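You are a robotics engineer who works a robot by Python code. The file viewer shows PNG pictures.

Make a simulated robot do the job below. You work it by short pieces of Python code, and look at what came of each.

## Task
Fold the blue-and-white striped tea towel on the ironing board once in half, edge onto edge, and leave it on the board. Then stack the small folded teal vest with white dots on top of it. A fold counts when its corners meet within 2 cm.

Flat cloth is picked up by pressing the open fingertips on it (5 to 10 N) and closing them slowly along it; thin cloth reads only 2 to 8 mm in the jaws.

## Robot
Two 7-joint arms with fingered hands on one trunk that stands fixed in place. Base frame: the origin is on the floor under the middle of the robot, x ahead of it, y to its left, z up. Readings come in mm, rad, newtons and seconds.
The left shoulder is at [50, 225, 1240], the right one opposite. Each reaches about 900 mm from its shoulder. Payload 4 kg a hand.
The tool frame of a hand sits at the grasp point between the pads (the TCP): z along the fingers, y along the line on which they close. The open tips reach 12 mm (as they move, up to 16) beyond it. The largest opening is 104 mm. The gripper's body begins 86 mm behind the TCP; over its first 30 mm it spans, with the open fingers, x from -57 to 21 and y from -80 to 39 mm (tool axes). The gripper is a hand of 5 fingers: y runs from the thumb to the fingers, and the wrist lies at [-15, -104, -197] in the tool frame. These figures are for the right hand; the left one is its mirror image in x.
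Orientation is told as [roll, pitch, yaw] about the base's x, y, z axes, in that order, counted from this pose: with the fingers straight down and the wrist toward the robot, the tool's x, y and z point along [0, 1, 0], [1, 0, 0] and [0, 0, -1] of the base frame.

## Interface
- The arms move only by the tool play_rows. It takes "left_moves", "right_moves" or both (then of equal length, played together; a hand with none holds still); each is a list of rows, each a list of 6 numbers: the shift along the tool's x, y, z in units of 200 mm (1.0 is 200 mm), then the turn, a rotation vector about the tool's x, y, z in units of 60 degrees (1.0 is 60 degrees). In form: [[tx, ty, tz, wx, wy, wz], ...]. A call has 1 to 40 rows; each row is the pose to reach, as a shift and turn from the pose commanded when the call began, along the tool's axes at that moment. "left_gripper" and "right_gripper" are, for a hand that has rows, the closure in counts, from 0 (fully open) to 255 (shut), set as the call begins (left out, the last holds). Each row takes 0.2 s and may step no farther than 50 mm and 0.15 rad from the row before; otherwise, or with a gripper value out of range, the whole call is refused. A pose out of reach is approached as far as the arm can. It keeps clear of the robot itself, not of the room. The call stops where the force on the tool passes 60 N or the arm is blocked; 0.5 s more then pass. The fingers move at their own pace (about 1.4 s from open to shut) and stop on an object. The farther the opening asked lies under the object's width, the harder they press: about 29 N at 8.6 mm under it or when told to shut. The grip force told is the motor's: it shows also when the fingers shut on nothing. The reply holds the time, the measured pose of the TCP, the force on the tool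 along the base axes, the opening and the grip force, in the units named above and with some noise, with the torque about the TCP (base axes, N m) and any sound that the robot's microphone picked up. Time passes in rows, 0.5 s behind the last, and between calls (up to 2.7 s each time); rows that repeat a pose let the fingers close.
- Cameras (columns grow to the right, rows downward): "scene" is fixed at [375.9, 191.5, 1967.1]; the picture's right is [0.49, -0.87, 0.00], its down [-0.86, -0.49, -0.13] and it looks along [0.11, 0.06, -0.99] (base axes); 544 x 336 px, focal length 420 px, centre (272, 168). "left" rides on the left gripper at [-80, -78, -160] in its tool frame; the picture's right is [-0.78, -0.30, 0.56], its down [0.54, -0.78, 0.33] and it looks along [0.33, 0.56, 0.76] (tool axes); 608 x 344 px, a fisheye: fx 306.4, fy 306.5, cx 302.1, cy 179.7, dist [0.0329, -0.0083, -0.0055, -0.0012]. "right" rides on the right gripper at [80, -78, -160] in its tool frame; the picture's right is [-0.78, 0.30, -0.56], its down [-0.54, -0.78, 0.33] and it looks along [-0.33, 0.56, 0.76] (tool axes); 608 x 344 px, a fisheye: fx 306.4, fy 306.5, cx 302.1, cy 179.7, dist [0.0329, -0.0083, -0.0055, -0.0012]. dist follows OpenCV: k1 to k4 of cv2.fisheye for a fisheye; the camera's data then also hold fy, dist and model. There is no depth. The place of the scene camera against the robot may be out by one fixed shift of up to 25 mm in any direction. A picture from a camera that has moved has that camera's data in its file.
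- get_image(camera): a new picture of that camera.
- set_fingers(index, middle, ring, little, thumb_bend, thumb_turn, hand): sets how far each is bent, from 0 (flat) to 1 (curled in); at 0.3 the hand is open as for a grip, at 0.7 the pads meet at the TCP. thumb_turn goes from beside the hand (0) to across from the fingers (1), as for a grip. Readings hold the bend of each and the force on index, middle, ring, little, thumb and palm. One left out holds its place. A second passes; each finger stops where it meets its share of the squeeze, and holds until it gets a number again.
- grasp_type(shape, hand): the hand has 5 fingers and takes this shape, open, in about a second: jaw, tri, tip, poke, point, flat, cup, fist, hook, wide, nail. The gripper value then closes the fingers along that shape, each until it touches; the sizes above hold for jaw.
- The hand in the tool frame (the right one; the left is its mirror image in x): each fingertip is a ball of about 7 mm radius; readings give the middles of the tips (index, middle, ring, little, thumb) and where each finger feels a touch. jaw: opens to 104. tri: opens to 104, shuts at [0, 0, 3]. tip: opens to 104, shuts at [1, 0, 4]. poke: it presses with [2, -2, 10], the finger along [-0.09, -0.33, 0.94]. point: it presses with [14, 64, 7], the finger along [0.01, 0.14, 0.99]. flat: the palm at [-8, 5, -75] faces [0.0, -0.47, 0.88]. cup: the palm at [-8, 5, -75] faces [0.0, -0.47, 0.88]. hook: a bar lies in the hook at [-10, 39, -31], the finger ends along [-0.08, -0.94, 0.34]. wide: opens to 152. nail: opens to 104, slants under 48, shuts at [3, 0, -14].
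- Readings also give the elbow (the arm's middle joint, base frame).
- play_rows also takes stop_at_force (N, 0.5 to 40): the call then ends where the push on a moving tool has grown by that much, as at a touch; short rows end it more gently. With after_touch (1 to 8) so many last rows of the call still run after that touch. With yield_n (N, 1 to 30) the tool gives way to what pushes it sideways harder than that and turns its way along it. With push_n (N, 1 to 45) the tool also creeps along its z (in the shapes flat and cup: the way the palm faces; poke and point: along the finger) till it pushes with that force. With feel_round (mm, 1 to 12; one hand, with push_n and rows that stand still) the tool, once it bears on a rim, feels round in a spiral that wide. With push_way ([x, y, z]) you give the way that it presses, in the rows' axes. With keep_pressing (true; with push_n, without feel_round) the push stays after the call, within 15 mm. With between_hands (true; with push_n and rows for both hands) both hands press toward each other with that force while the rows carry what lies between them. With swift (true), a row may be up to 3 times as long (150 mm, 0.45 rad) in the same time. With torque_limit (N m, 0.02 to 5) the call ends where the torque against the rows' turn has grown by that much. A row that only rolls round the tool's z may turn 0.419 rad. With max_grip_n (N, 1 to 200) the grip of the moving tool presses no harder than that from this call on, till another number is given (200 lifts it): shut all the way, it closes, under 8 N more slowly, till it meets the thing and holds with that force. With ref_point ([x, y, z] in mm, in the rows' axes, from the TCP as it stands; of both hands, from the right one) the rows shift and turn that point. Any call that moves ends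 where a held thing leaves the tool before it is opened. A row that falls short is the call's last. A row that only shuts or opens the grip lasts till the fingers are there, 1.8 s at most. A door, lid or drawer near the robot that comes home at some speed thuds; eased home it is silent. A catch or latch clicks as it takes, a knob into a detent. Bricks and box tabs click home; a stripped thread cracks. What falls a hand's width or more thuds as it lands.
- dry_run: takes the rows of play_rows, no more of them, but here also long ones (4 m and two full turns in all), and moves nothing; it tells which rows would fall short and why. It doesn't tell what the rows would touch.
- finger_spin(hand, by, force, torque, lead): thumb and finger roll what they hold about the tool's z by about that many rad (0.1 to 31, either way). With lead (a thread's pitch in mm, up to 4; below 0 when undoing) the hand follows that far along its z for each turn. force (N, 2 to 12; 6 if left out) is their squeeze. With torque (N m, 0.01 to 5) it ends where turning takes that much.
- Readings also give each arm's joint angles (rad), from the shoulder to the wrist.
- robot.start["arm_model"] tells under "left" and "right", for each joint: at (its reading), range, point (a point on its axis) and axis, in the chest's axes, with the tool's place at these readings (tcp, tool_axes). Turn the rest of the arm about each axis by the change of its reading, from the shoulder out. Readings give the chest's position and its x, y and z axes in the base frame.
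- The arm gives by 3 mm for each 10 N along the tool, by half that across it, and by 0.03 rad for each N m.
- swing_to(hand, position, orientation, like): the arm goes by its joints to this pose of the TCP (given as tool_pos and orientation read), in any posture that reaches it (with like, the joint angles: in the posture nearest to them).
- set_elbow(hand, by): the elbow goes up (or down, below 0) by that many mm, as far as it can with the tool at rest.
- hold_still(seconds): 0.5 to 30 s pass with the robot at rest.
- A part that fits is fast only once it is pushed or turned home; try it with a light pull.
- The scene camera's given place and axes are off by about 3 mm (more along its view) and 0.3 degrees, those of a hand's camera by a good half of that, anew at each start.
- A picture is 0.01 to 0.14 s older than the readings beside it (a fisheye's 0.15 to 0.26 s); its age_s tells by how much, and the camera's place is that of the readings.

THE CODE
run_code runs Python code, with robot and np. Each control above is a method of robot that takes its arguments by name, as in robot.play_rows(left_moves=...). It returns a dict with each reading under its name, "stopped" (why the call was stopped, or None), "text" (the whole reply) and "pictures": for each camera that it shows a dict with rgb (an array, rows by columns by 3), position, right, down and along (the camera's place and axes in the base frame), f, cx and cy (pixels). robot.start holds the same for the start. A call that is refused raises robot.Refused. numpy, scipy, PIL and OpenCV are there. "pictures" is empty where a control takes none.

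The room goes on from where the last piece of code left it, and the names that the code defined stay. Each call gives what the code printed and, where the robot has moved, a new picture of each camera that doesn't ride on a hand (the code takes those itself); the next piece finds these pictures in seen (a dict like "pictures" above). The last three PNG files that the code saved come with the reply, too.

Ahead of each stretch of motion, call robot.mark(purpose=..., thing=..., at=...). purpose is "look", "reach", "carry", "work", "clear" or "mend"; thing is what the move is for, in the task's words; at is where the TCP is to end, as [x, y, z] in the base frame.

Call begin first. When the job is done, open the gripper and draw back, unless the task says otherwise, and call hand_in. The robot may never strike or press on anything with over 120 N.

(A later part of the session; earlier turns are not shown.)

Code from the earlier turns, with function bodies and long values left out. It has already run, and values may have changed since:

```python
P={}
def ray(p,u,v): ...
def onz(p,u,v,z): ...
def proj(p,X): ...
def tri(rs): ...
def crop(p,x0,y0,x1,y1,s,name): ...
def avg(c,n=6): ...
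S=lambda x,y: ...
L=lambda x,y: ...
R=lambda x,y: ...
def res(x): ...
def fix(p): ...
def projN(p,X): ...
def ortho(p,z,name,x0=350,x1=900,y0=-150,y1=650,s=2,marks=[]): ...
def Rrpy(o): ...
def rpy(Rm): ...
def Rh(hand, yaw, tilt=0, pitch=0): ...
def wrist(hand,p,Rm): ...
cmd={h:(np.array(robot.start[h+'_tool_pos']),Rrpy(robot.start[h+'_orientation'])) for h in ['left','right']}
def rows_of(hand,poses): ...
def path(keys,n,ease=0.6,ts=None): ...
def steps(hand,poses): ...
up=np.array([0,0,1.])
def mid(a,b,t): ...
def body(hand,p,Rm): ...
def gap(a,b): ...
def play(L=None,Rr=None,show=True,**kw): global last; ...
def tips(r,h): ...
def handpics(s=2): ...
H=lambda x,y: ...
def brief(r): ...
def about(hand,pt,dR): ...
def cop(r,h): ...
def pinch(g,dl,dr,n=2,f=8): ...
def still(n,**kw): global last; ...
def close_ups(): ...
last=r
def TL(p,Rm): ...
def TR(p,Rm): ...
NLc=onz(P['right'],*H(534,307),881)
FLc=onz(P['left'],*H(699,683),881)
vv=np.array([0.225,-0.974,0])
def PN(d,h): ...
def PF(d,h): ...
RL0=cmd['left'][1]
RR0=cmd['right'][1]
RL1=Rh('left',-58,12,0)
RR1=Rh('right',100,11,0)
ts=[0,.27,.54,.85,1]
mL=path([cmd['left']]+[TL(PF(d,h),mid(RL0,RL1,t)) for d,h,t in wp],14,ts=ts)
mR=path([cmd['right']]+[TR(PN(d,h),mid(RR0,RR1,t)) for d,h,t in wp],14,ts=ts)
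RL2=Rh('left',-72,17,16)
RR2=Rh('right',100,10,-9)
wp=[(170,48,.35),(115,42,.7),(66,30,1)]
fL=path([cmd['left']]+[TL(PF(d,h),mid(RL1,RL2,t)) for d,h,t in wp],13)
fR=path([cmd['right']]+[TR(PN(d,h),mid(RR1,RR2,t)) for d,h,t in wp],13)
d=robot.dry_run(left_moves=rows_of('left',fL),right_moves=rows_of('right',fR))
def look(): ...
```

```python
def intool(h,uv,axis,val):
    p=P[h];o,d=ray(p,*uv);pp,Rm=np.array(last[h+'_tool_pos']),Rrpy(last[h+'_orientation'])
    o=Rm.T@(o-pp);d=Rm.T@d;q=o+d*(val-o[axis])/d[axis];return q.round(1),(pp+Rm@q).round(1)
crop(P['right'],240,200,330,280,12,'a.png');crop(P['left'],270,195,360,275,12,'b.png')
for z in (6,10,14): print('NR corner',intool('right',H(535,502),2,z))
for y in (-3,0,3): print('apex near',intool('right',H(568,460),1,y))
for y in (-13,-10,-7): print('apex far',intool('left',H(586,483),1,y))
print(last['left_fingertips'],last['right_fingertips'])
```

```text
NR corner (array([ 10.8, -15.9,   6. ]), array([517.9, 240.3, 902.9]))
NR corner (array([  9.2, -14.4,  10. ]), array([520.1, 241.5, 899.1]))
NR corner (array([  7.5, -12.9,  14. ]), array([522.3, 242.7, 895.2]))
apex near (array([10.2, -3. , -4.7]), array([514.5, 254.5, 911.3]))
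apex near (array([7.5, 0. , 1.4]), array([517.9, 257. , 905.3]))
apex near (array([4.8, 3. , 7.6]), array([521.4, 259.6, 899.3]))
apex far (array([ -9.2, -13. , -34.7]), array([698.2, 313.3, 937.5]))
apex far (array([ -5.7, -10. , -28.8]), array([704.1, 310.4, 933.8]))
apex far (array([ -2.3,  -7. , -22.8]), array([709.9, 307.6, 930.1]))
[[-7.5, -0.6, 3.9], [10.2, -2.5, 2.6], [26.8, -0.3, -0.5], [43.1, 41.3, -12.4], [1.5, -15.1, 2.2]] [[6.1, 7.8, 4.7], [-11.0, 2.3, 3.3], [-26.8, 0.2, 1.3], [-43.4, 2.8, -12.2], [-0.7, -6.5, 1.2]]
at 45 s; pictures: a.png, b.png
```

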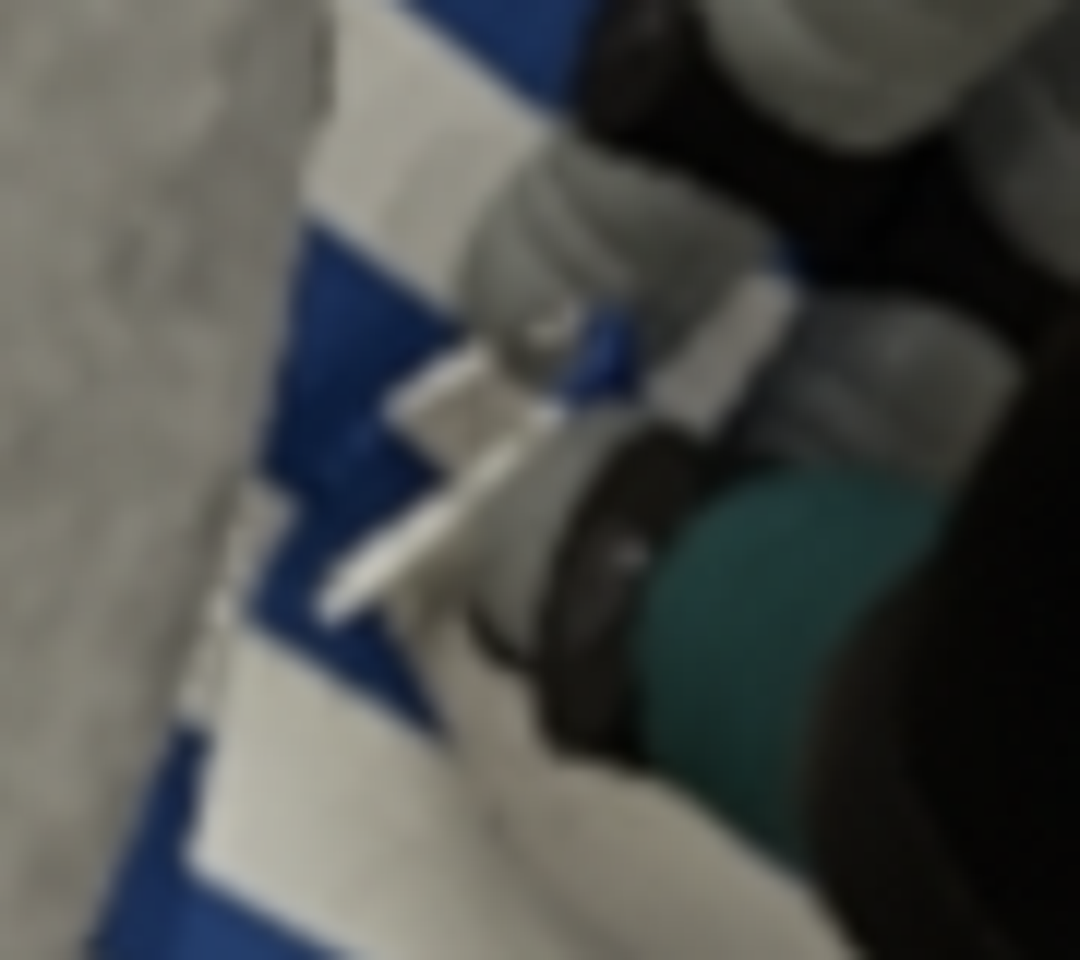

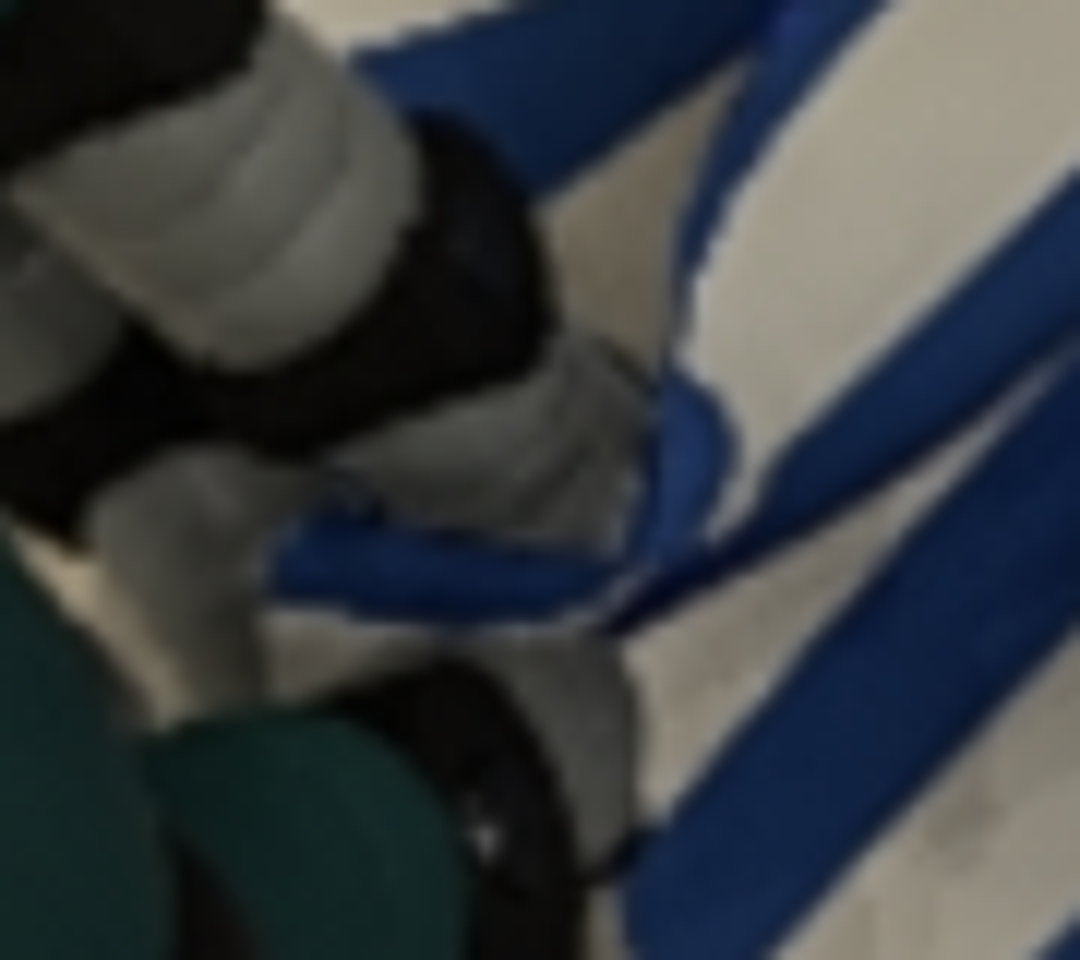

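```python
def sync():
    for h in ['left','right']: cmd[h]=(np.array(last[h+'_tool_pos']),Rrpy(last[h+'_orientation']))
sync()
uu=np.array([0.974,0.225,0])
a=TL(PF(41,19)-9*uu,Rh('left',-73,17,17));b=TR(PN(38,20)-11*uu,Rh('right',100,10,-7))
print(a[0],b[0],np.linalg.norm(PF(41,19)-9*uu-PN(38,20)+11*uu))
fL=path([cmd['left'],a],5);fR=path([cmd['right'],b],5)
d=robot.dry_run(left_moves=rows_of('left',fL),right_moves=rows_of('right',fR))
print(d['text'].split('left fingertips')[0])
if 'every row' in d['text']:
    robot.mark(purpose='work',thing='striped tea towel (fold right edge onto left edge)',at=list(a[0]))
    r=play(fL,fR,show=False);brief(r);look();print(tips(r,'left'),tips(r,'right'))
```

```text
[706.23178234 322.04158998 904.62500209] [506.10571739 283.71203594 903.07495216] 204.00233065580414
every row is in reach

t 46.0 stopped None
left [705.2, 321.4, 906.1] [0.312, -0.285, -1.359] F [-0.4, 0.6, 0.1] w 2.0 grip 11.9 [0.0, 0.1, 0.1, 0.0, 0.0, 0.0]
right [505.5, 282.4, 902.5] [-0.171, 0.118, 1.72] F [1.0, 0.0, 0.3] w 0.0 grip 5.5 [0.0, 0.0, 0.0, 0.0, 0.0, 0.1]
[[699.6 319.1 900.2]
 [714.9 326.1 906. ]
 [729.4 329.4 914.4]
 [748.4 297.4 941.7]
 [704.3 335.6 900.3]] [[499.3 288.6 896. ]
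 [516.5 286.2 900.9]
 [531.7 286.9 905.7]
 [545.  293.5 921.4]
 [507.8 276.5 901. ]]
at 51 s; pictures: scene, left.png, right.png, a.png
```

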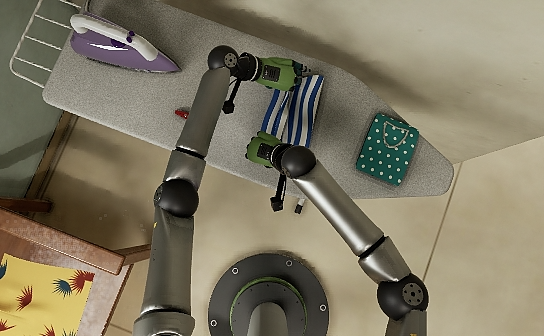

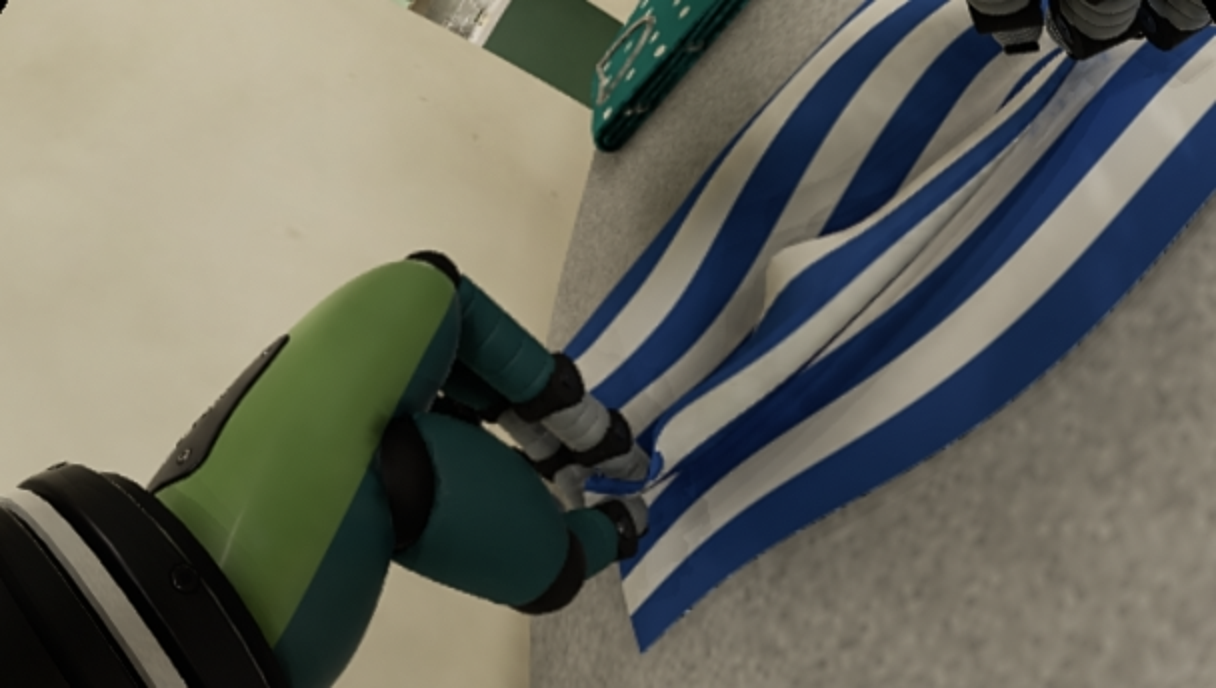

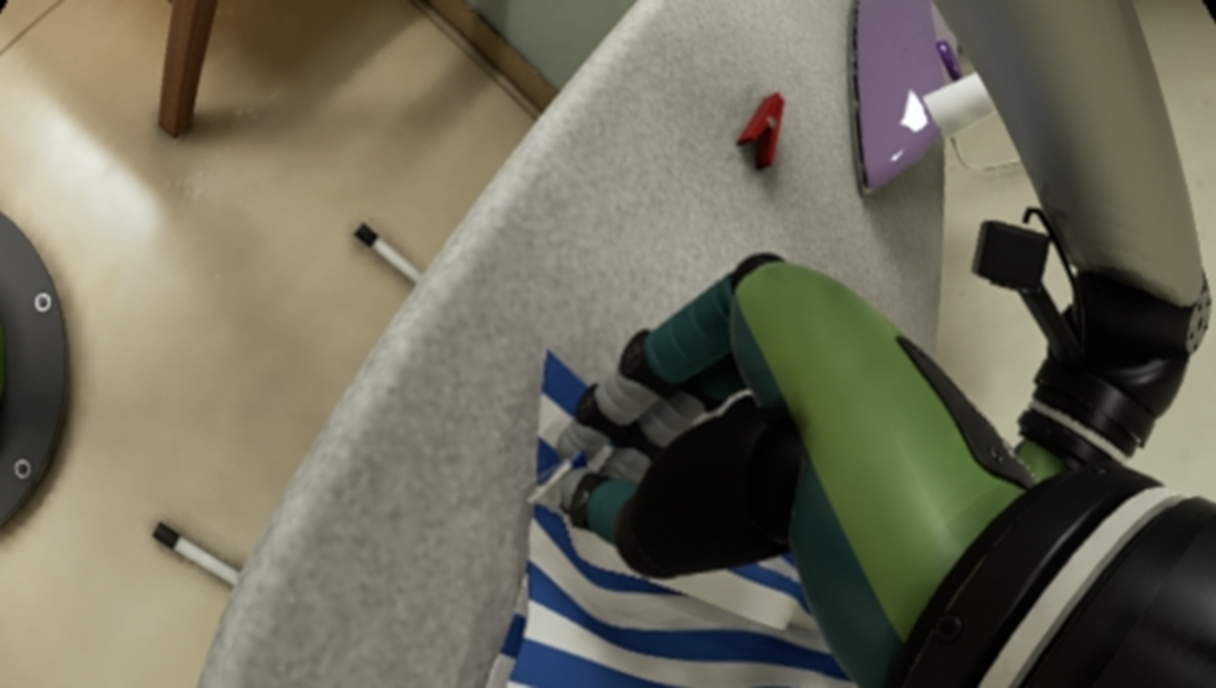

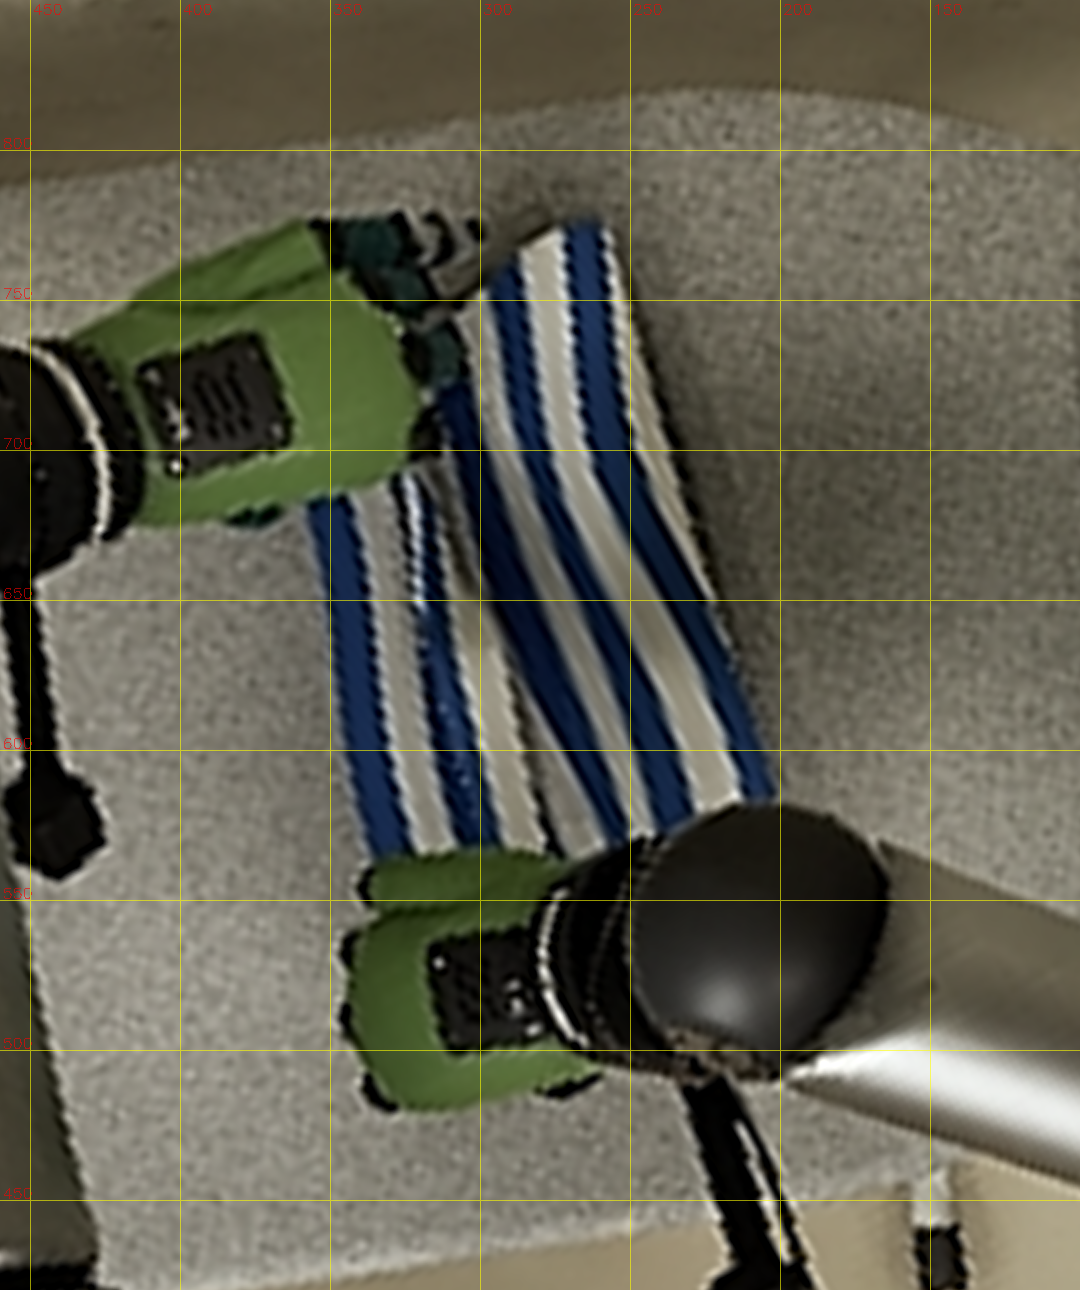

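```python
ortho(P['right'],884,'b.png',x0=450,x1=660,y0=170,y1=380,s=5)
ortho(P['left'],886,'c.png',x0=540,x1=820,y0=180,y1=420,s=4)
crop(P['scene'],245,60,345,170,10,'a.png')
```

```text
at 51 s; pictures: b.png, c.png, a.png
```

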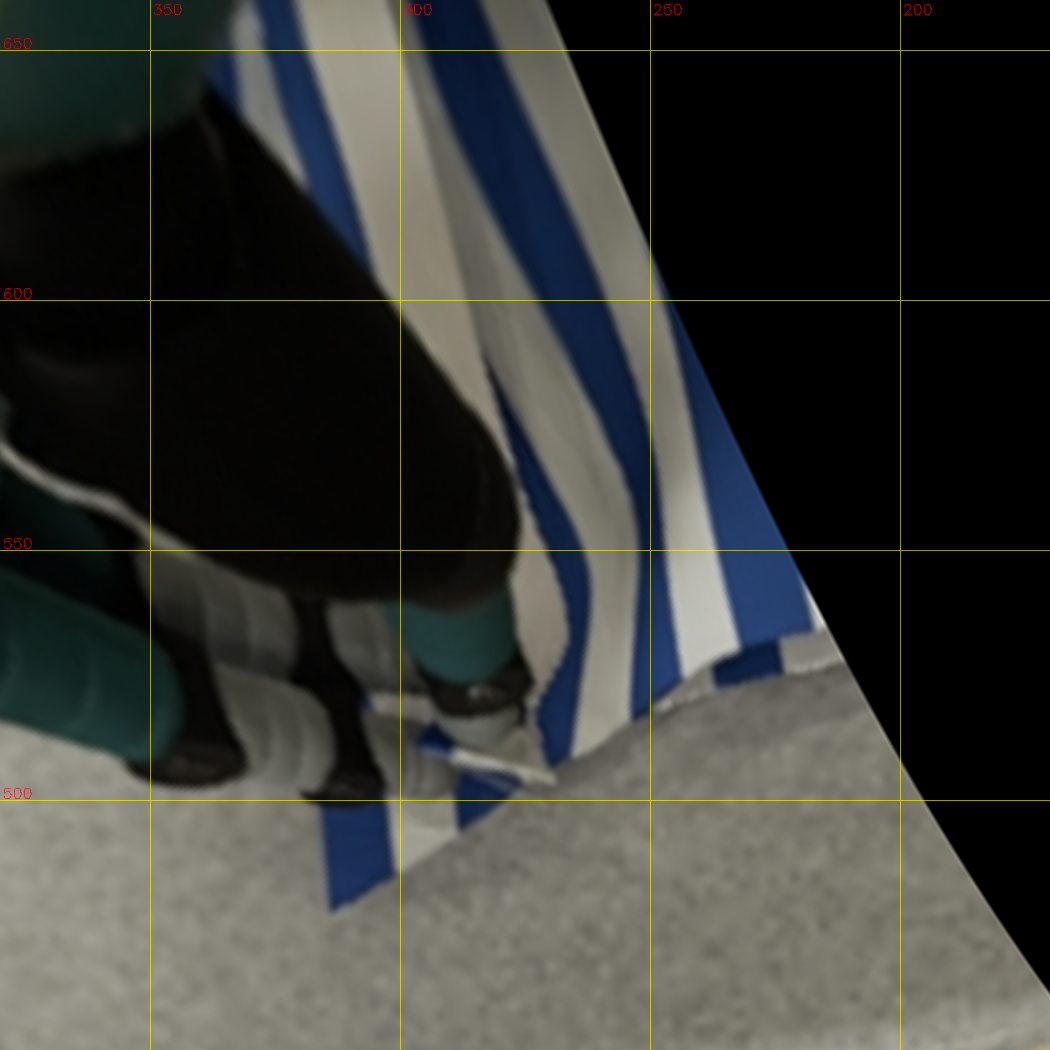

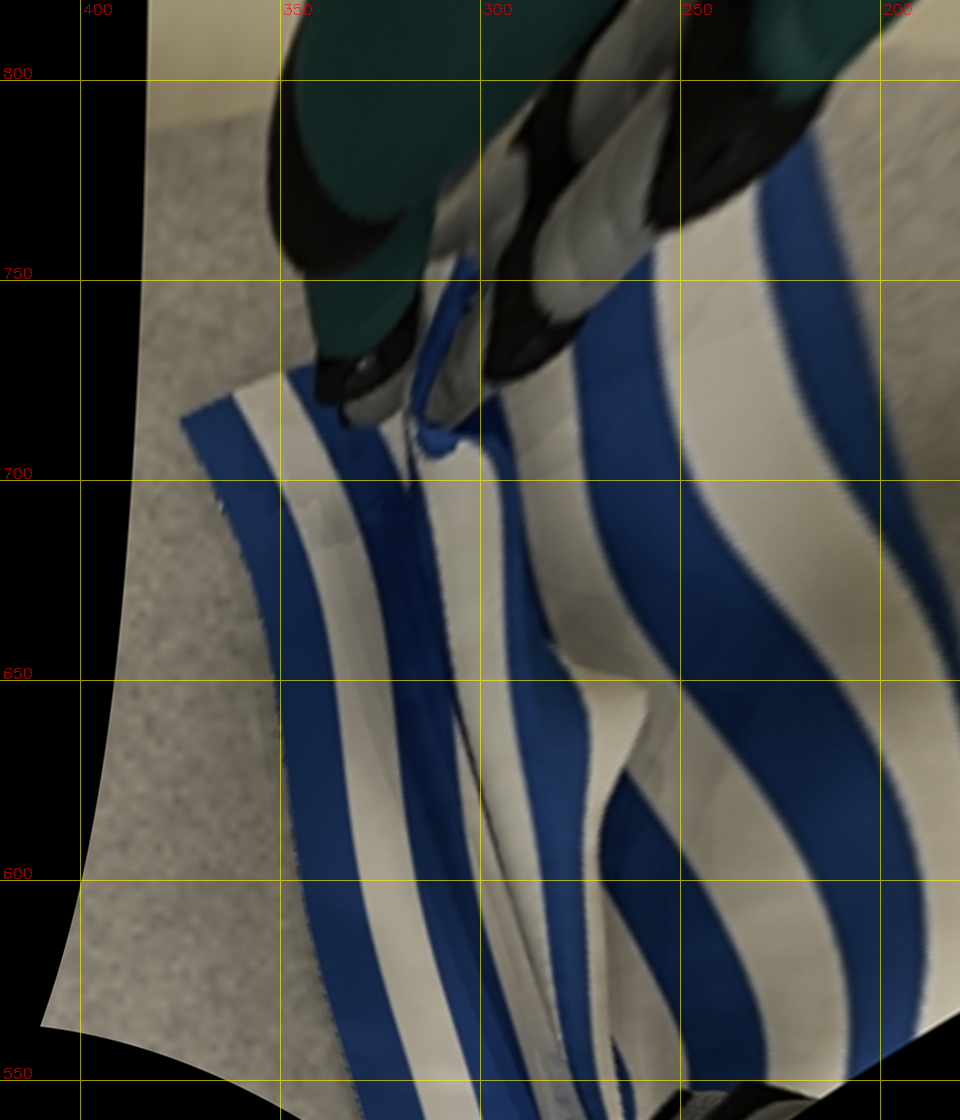

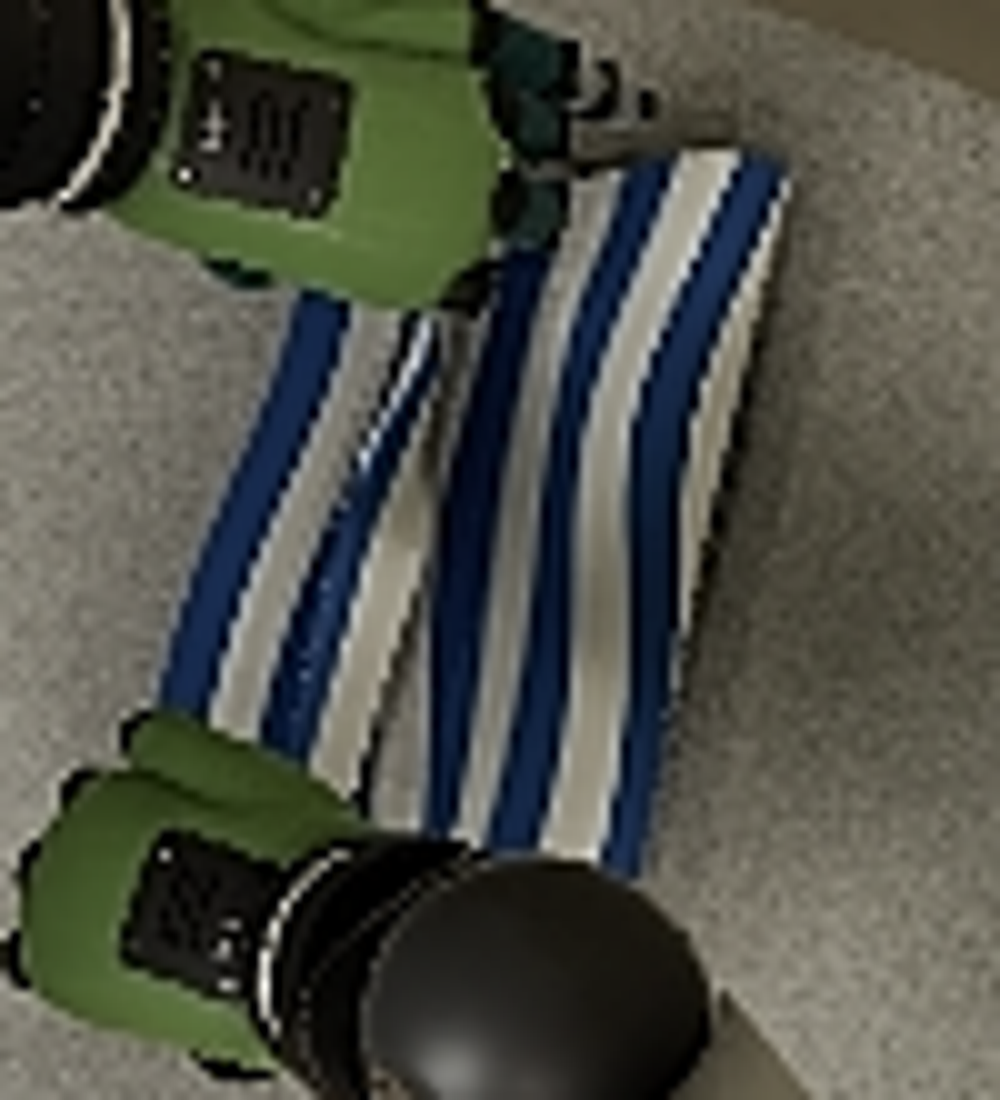

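```python
a=(cmd['left'][0]+13*vv+1*uu+1*up,cmd['left'][1]);b=(cmd['right'][0]+2*vv+2*uu,cmd['right'][1])
robot.mark(purpose='work',thing='striped tea towel (line up the corners)',at=list(a[0]))
r=play(path([cmd['left'],a],3),path([cmd['right'],b],3),show=False);brief(r);look()
```

```text
t 52.6 stopped None
left [708.0, 309.7, 907.1] [0.313, -0.283, -1.361] F [-0.6, -0.1, -0.5] w 2.0 grip 11.4 [0.1, 0.0, 0.0, 0.1, 0.0, 0.0]
right [507.7, 282.2, 902.9] [-0.173, 0.118, 1.72] F [0.4, 0.1, 1.7] w 0.0 grip 5.8 [0.0, 0.0, 0.0, 0.0, 0.1, 0.0]
at 54 s; pictures: scene, left.png, right.png, a.png
```

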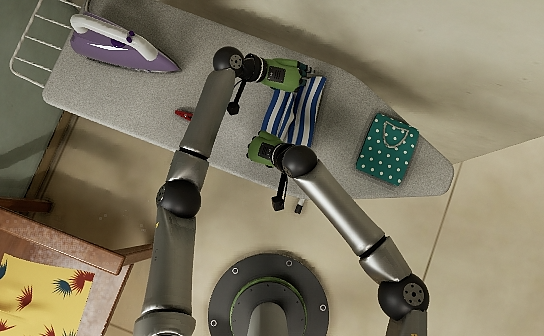

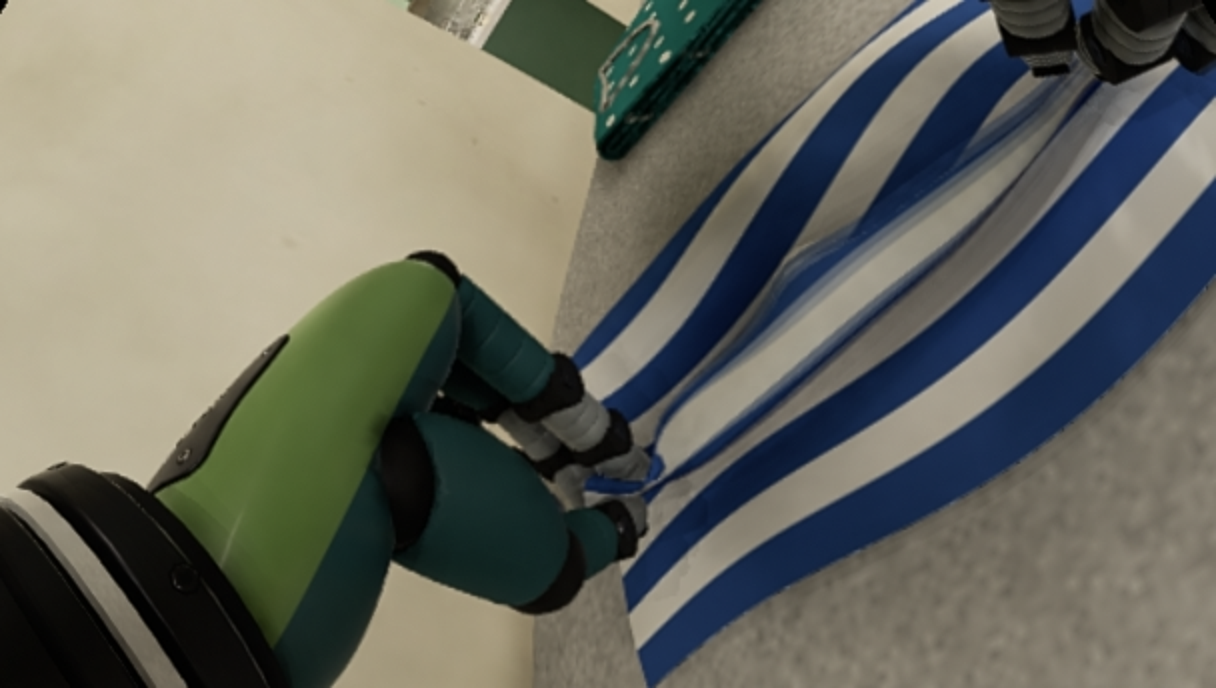

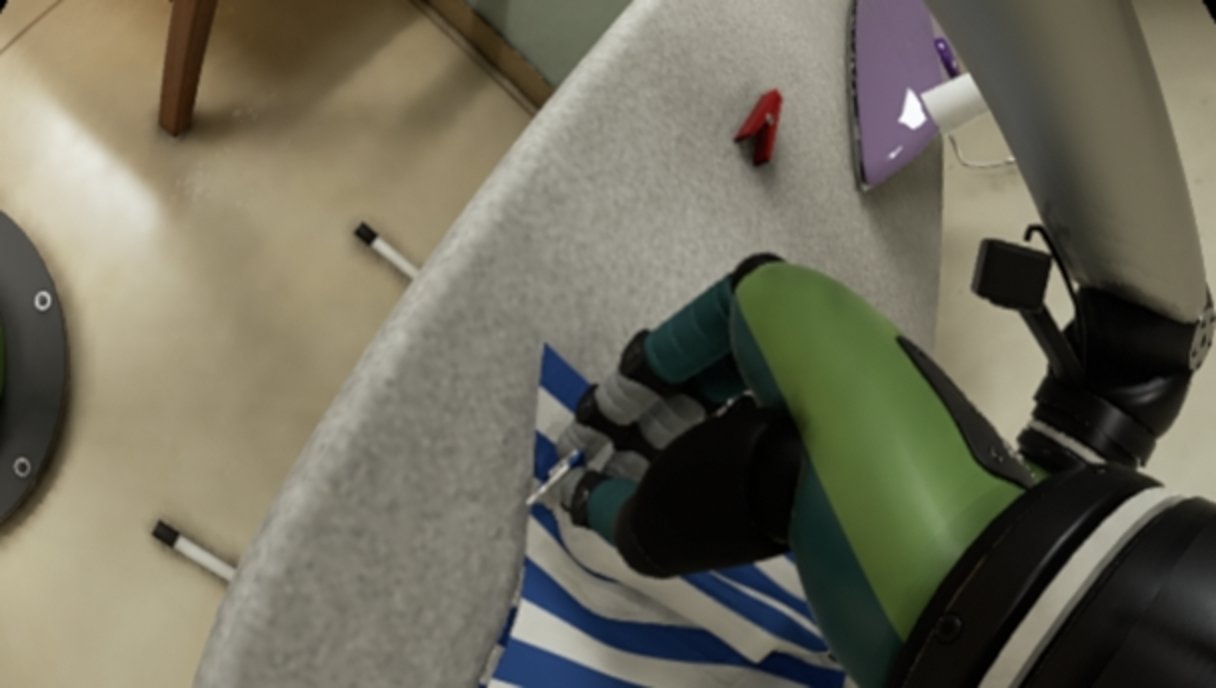

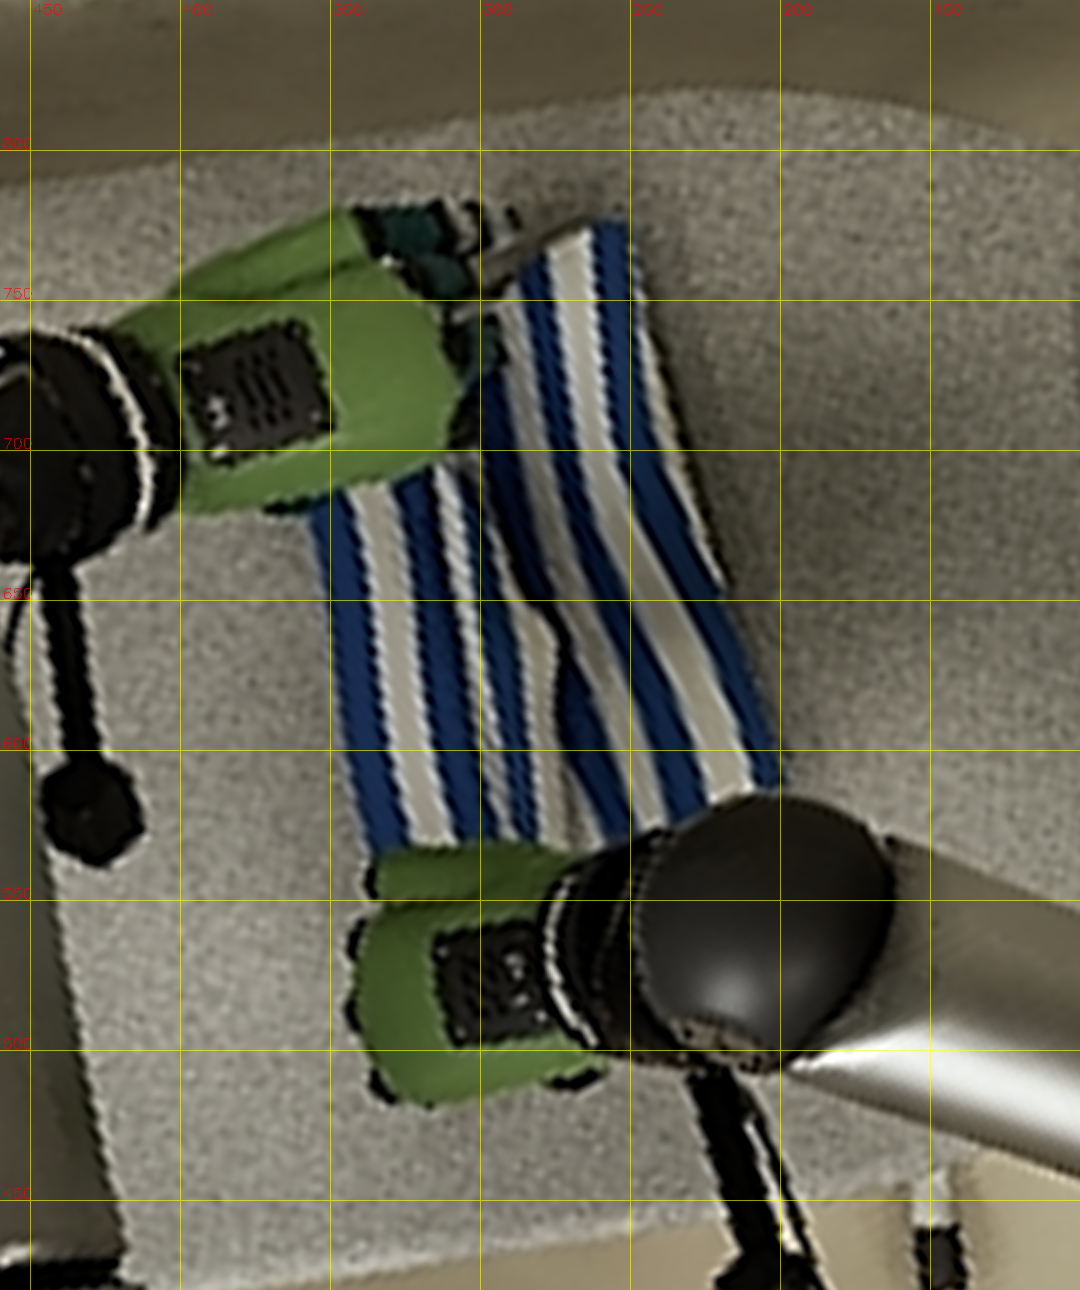

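```python
pl_=cmd['left'][0]+cmd['left'][1]@np.array([0,-10,2]);pr_=cmd['right'][0]+cmd['right'][1]@np.array([0,1,2])
a=TL(pl_+[0,4,0],Rh('left',-74,13,2));b=TR(pr_+[0,3,1],Rh('right',101,8,0))
print(wrist('left',*a),gap(a,b))
robot.mark(purpose='clear',thing='striped tea towel (let go of the folded edge)',at=list(a[0]))
r=play(path([cmd['left'],a],4),path([cmd['right'],b],4),left_gripper=125,right_gripper=125,show=False);brief(r);look();print(tips(r,'left'),tips(r,'right'))
```

```text
(array([ 653.,  411., 1095.]), 647) 39
t 55.0 stopped None
left [709.8, 313.5, 902.9] [0.229, -0.03, -1.296] F [0.6, 0.1, -0.4] w 52.3 grip 0.0 [0.0, 0.0, 0.0, 0.1, 0.1, 0.0]
right [508.9, 283.4, 904.0] [-0.137, -0.005, 1.762] F [-0.2, 0.4, 0.2] w 52.9 grip 0.2 [0.0, 0.1, 0.0, 0.1, 0.0, 0.0]
[[714.4 280.7 898.2]
 [730.1 285.  902.7]
 [744.7 288.1 910.6]
 [755.7 292.7 923. ]
 [700.8 347.  898.7]] [[497.4 314.7 899.3]
 [514.  318.4 901.5]
 [529.4 321.6 906.3]
 [541.9 326.6 921.7]
 [516.5 249.5 901.4]]
at 55 s; pictures: scene, left.png, right.png, a.png
```

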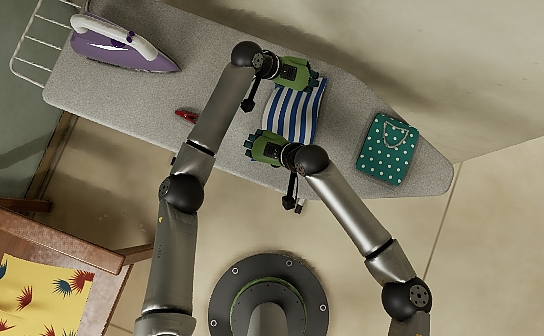

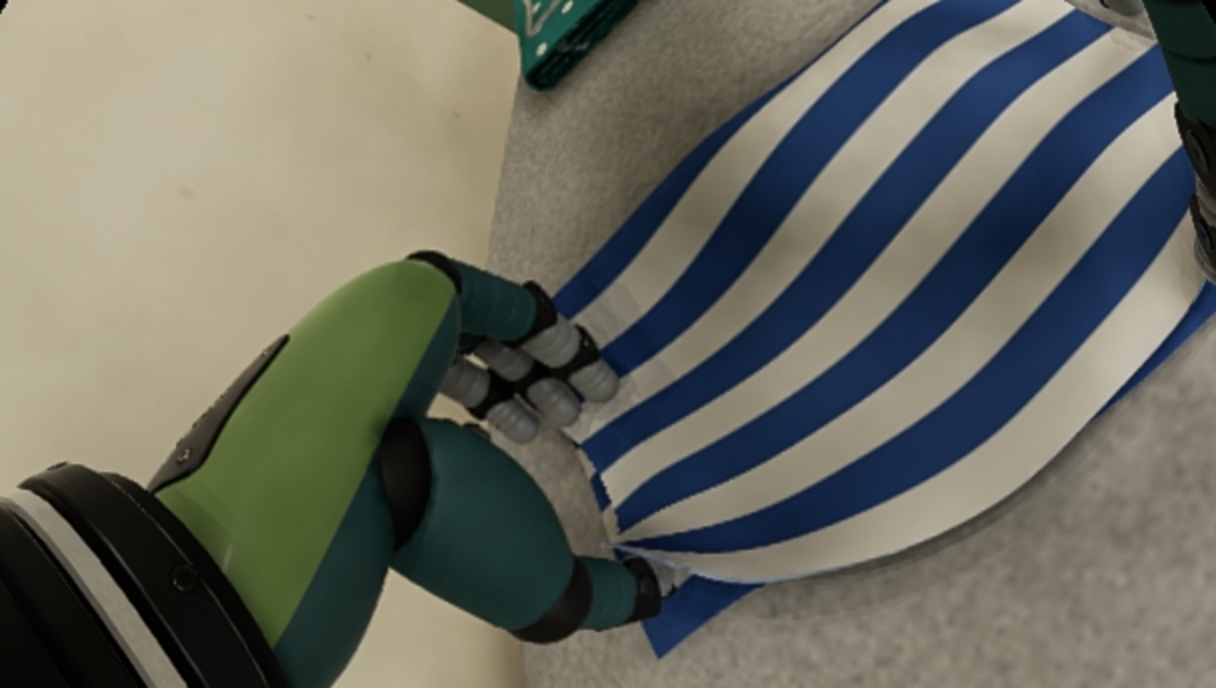

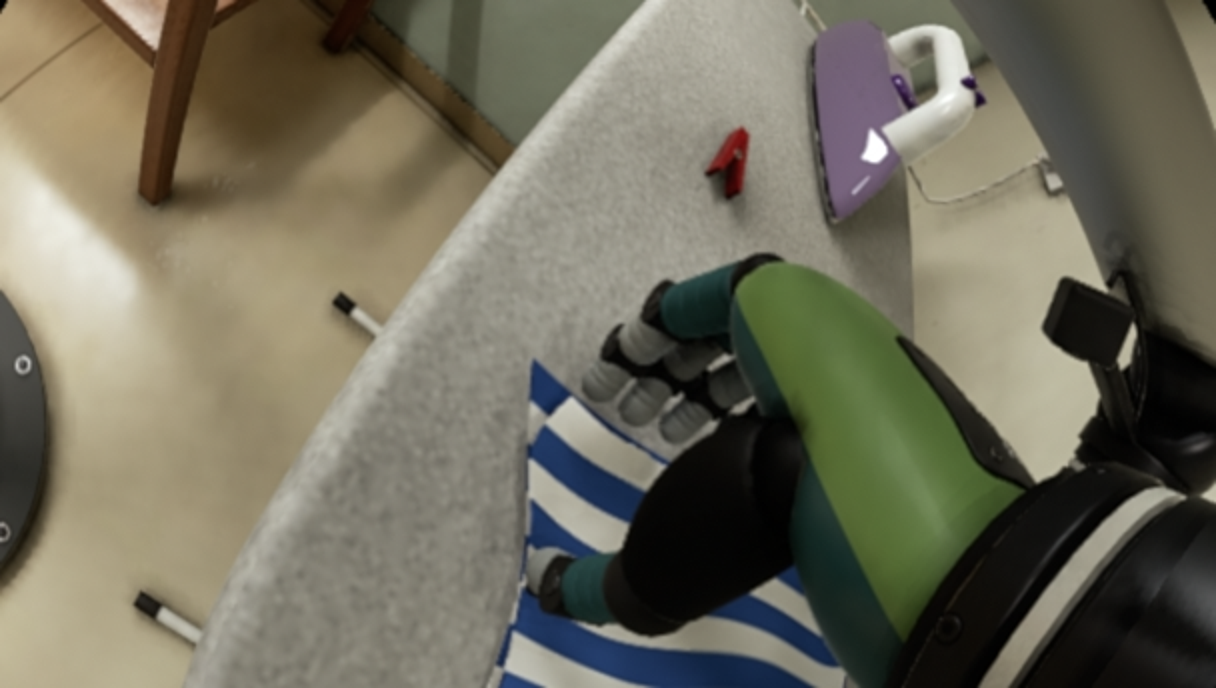

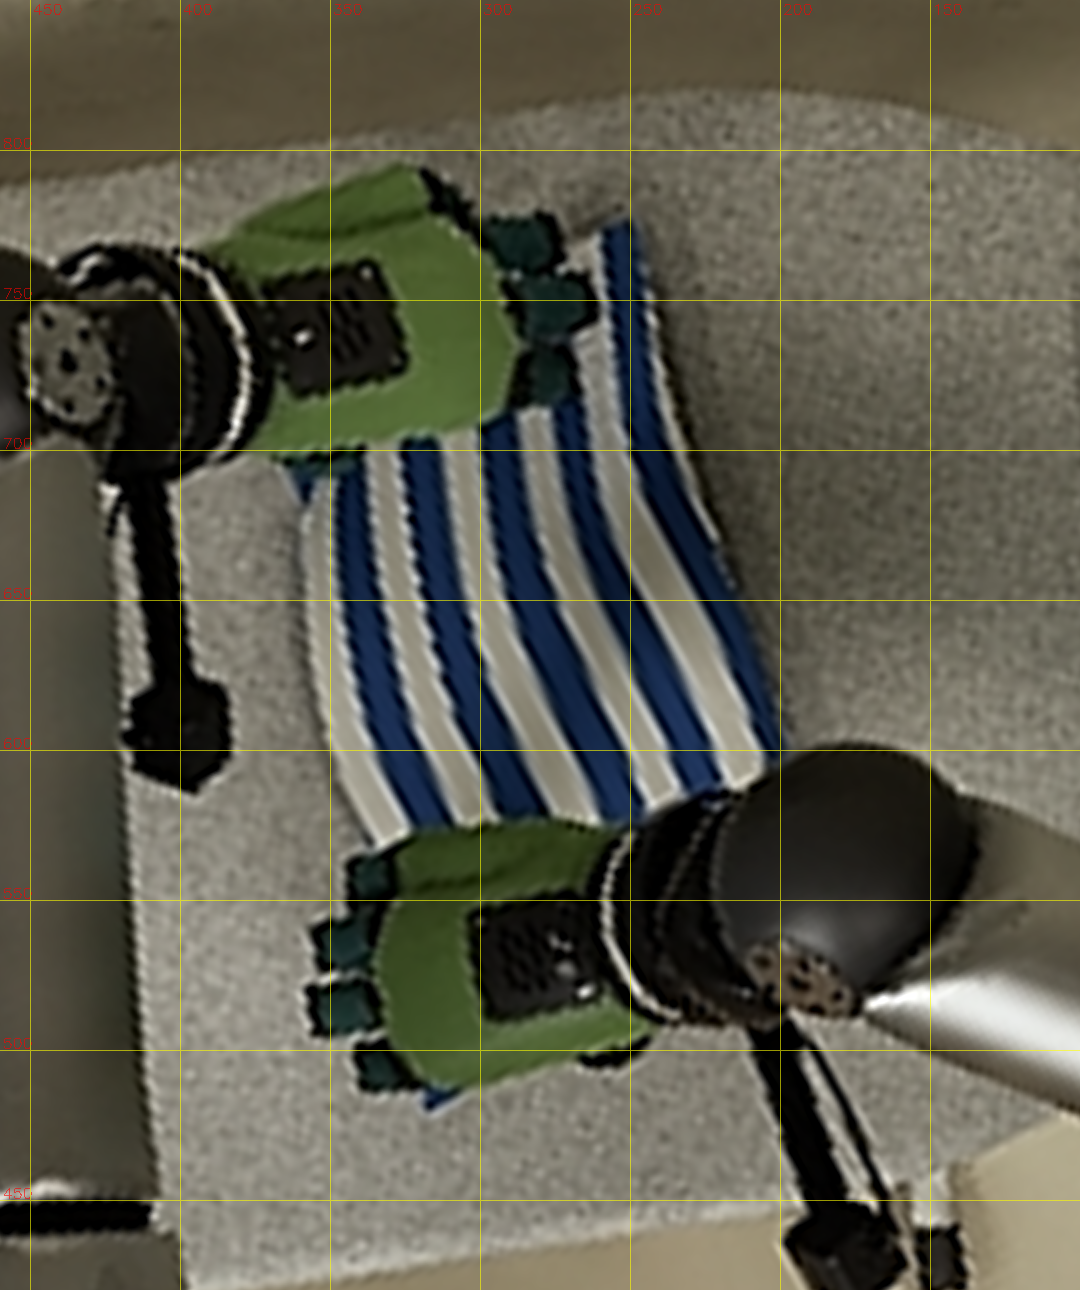

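```python
P['right']=avg('right',4);P['left']=avg('left',4)
crop(P['right'],240,160,340,260,10,'a.png');ortho(P['right'],883,'b.png',x0=450,x1=620,y0=190,y1=360,s=6);crop(P['left'],270,230,400,344,8,'c.png')
print(onz(P['right'],*H(533,359),881),[onz(P['right'],*H(570,396),z) for z in (883,886,890)])
```

```text
[479.92565501 316.68388603 881.        ] [array([498.94393804, 316.05294395, 883.        ]), array([497.65463516, 313.79441431, 886.        ]), array([495.93556465, 310.78304146, 890.        ])]
at 55 s; pictures: a.png, b.png, c.png
```

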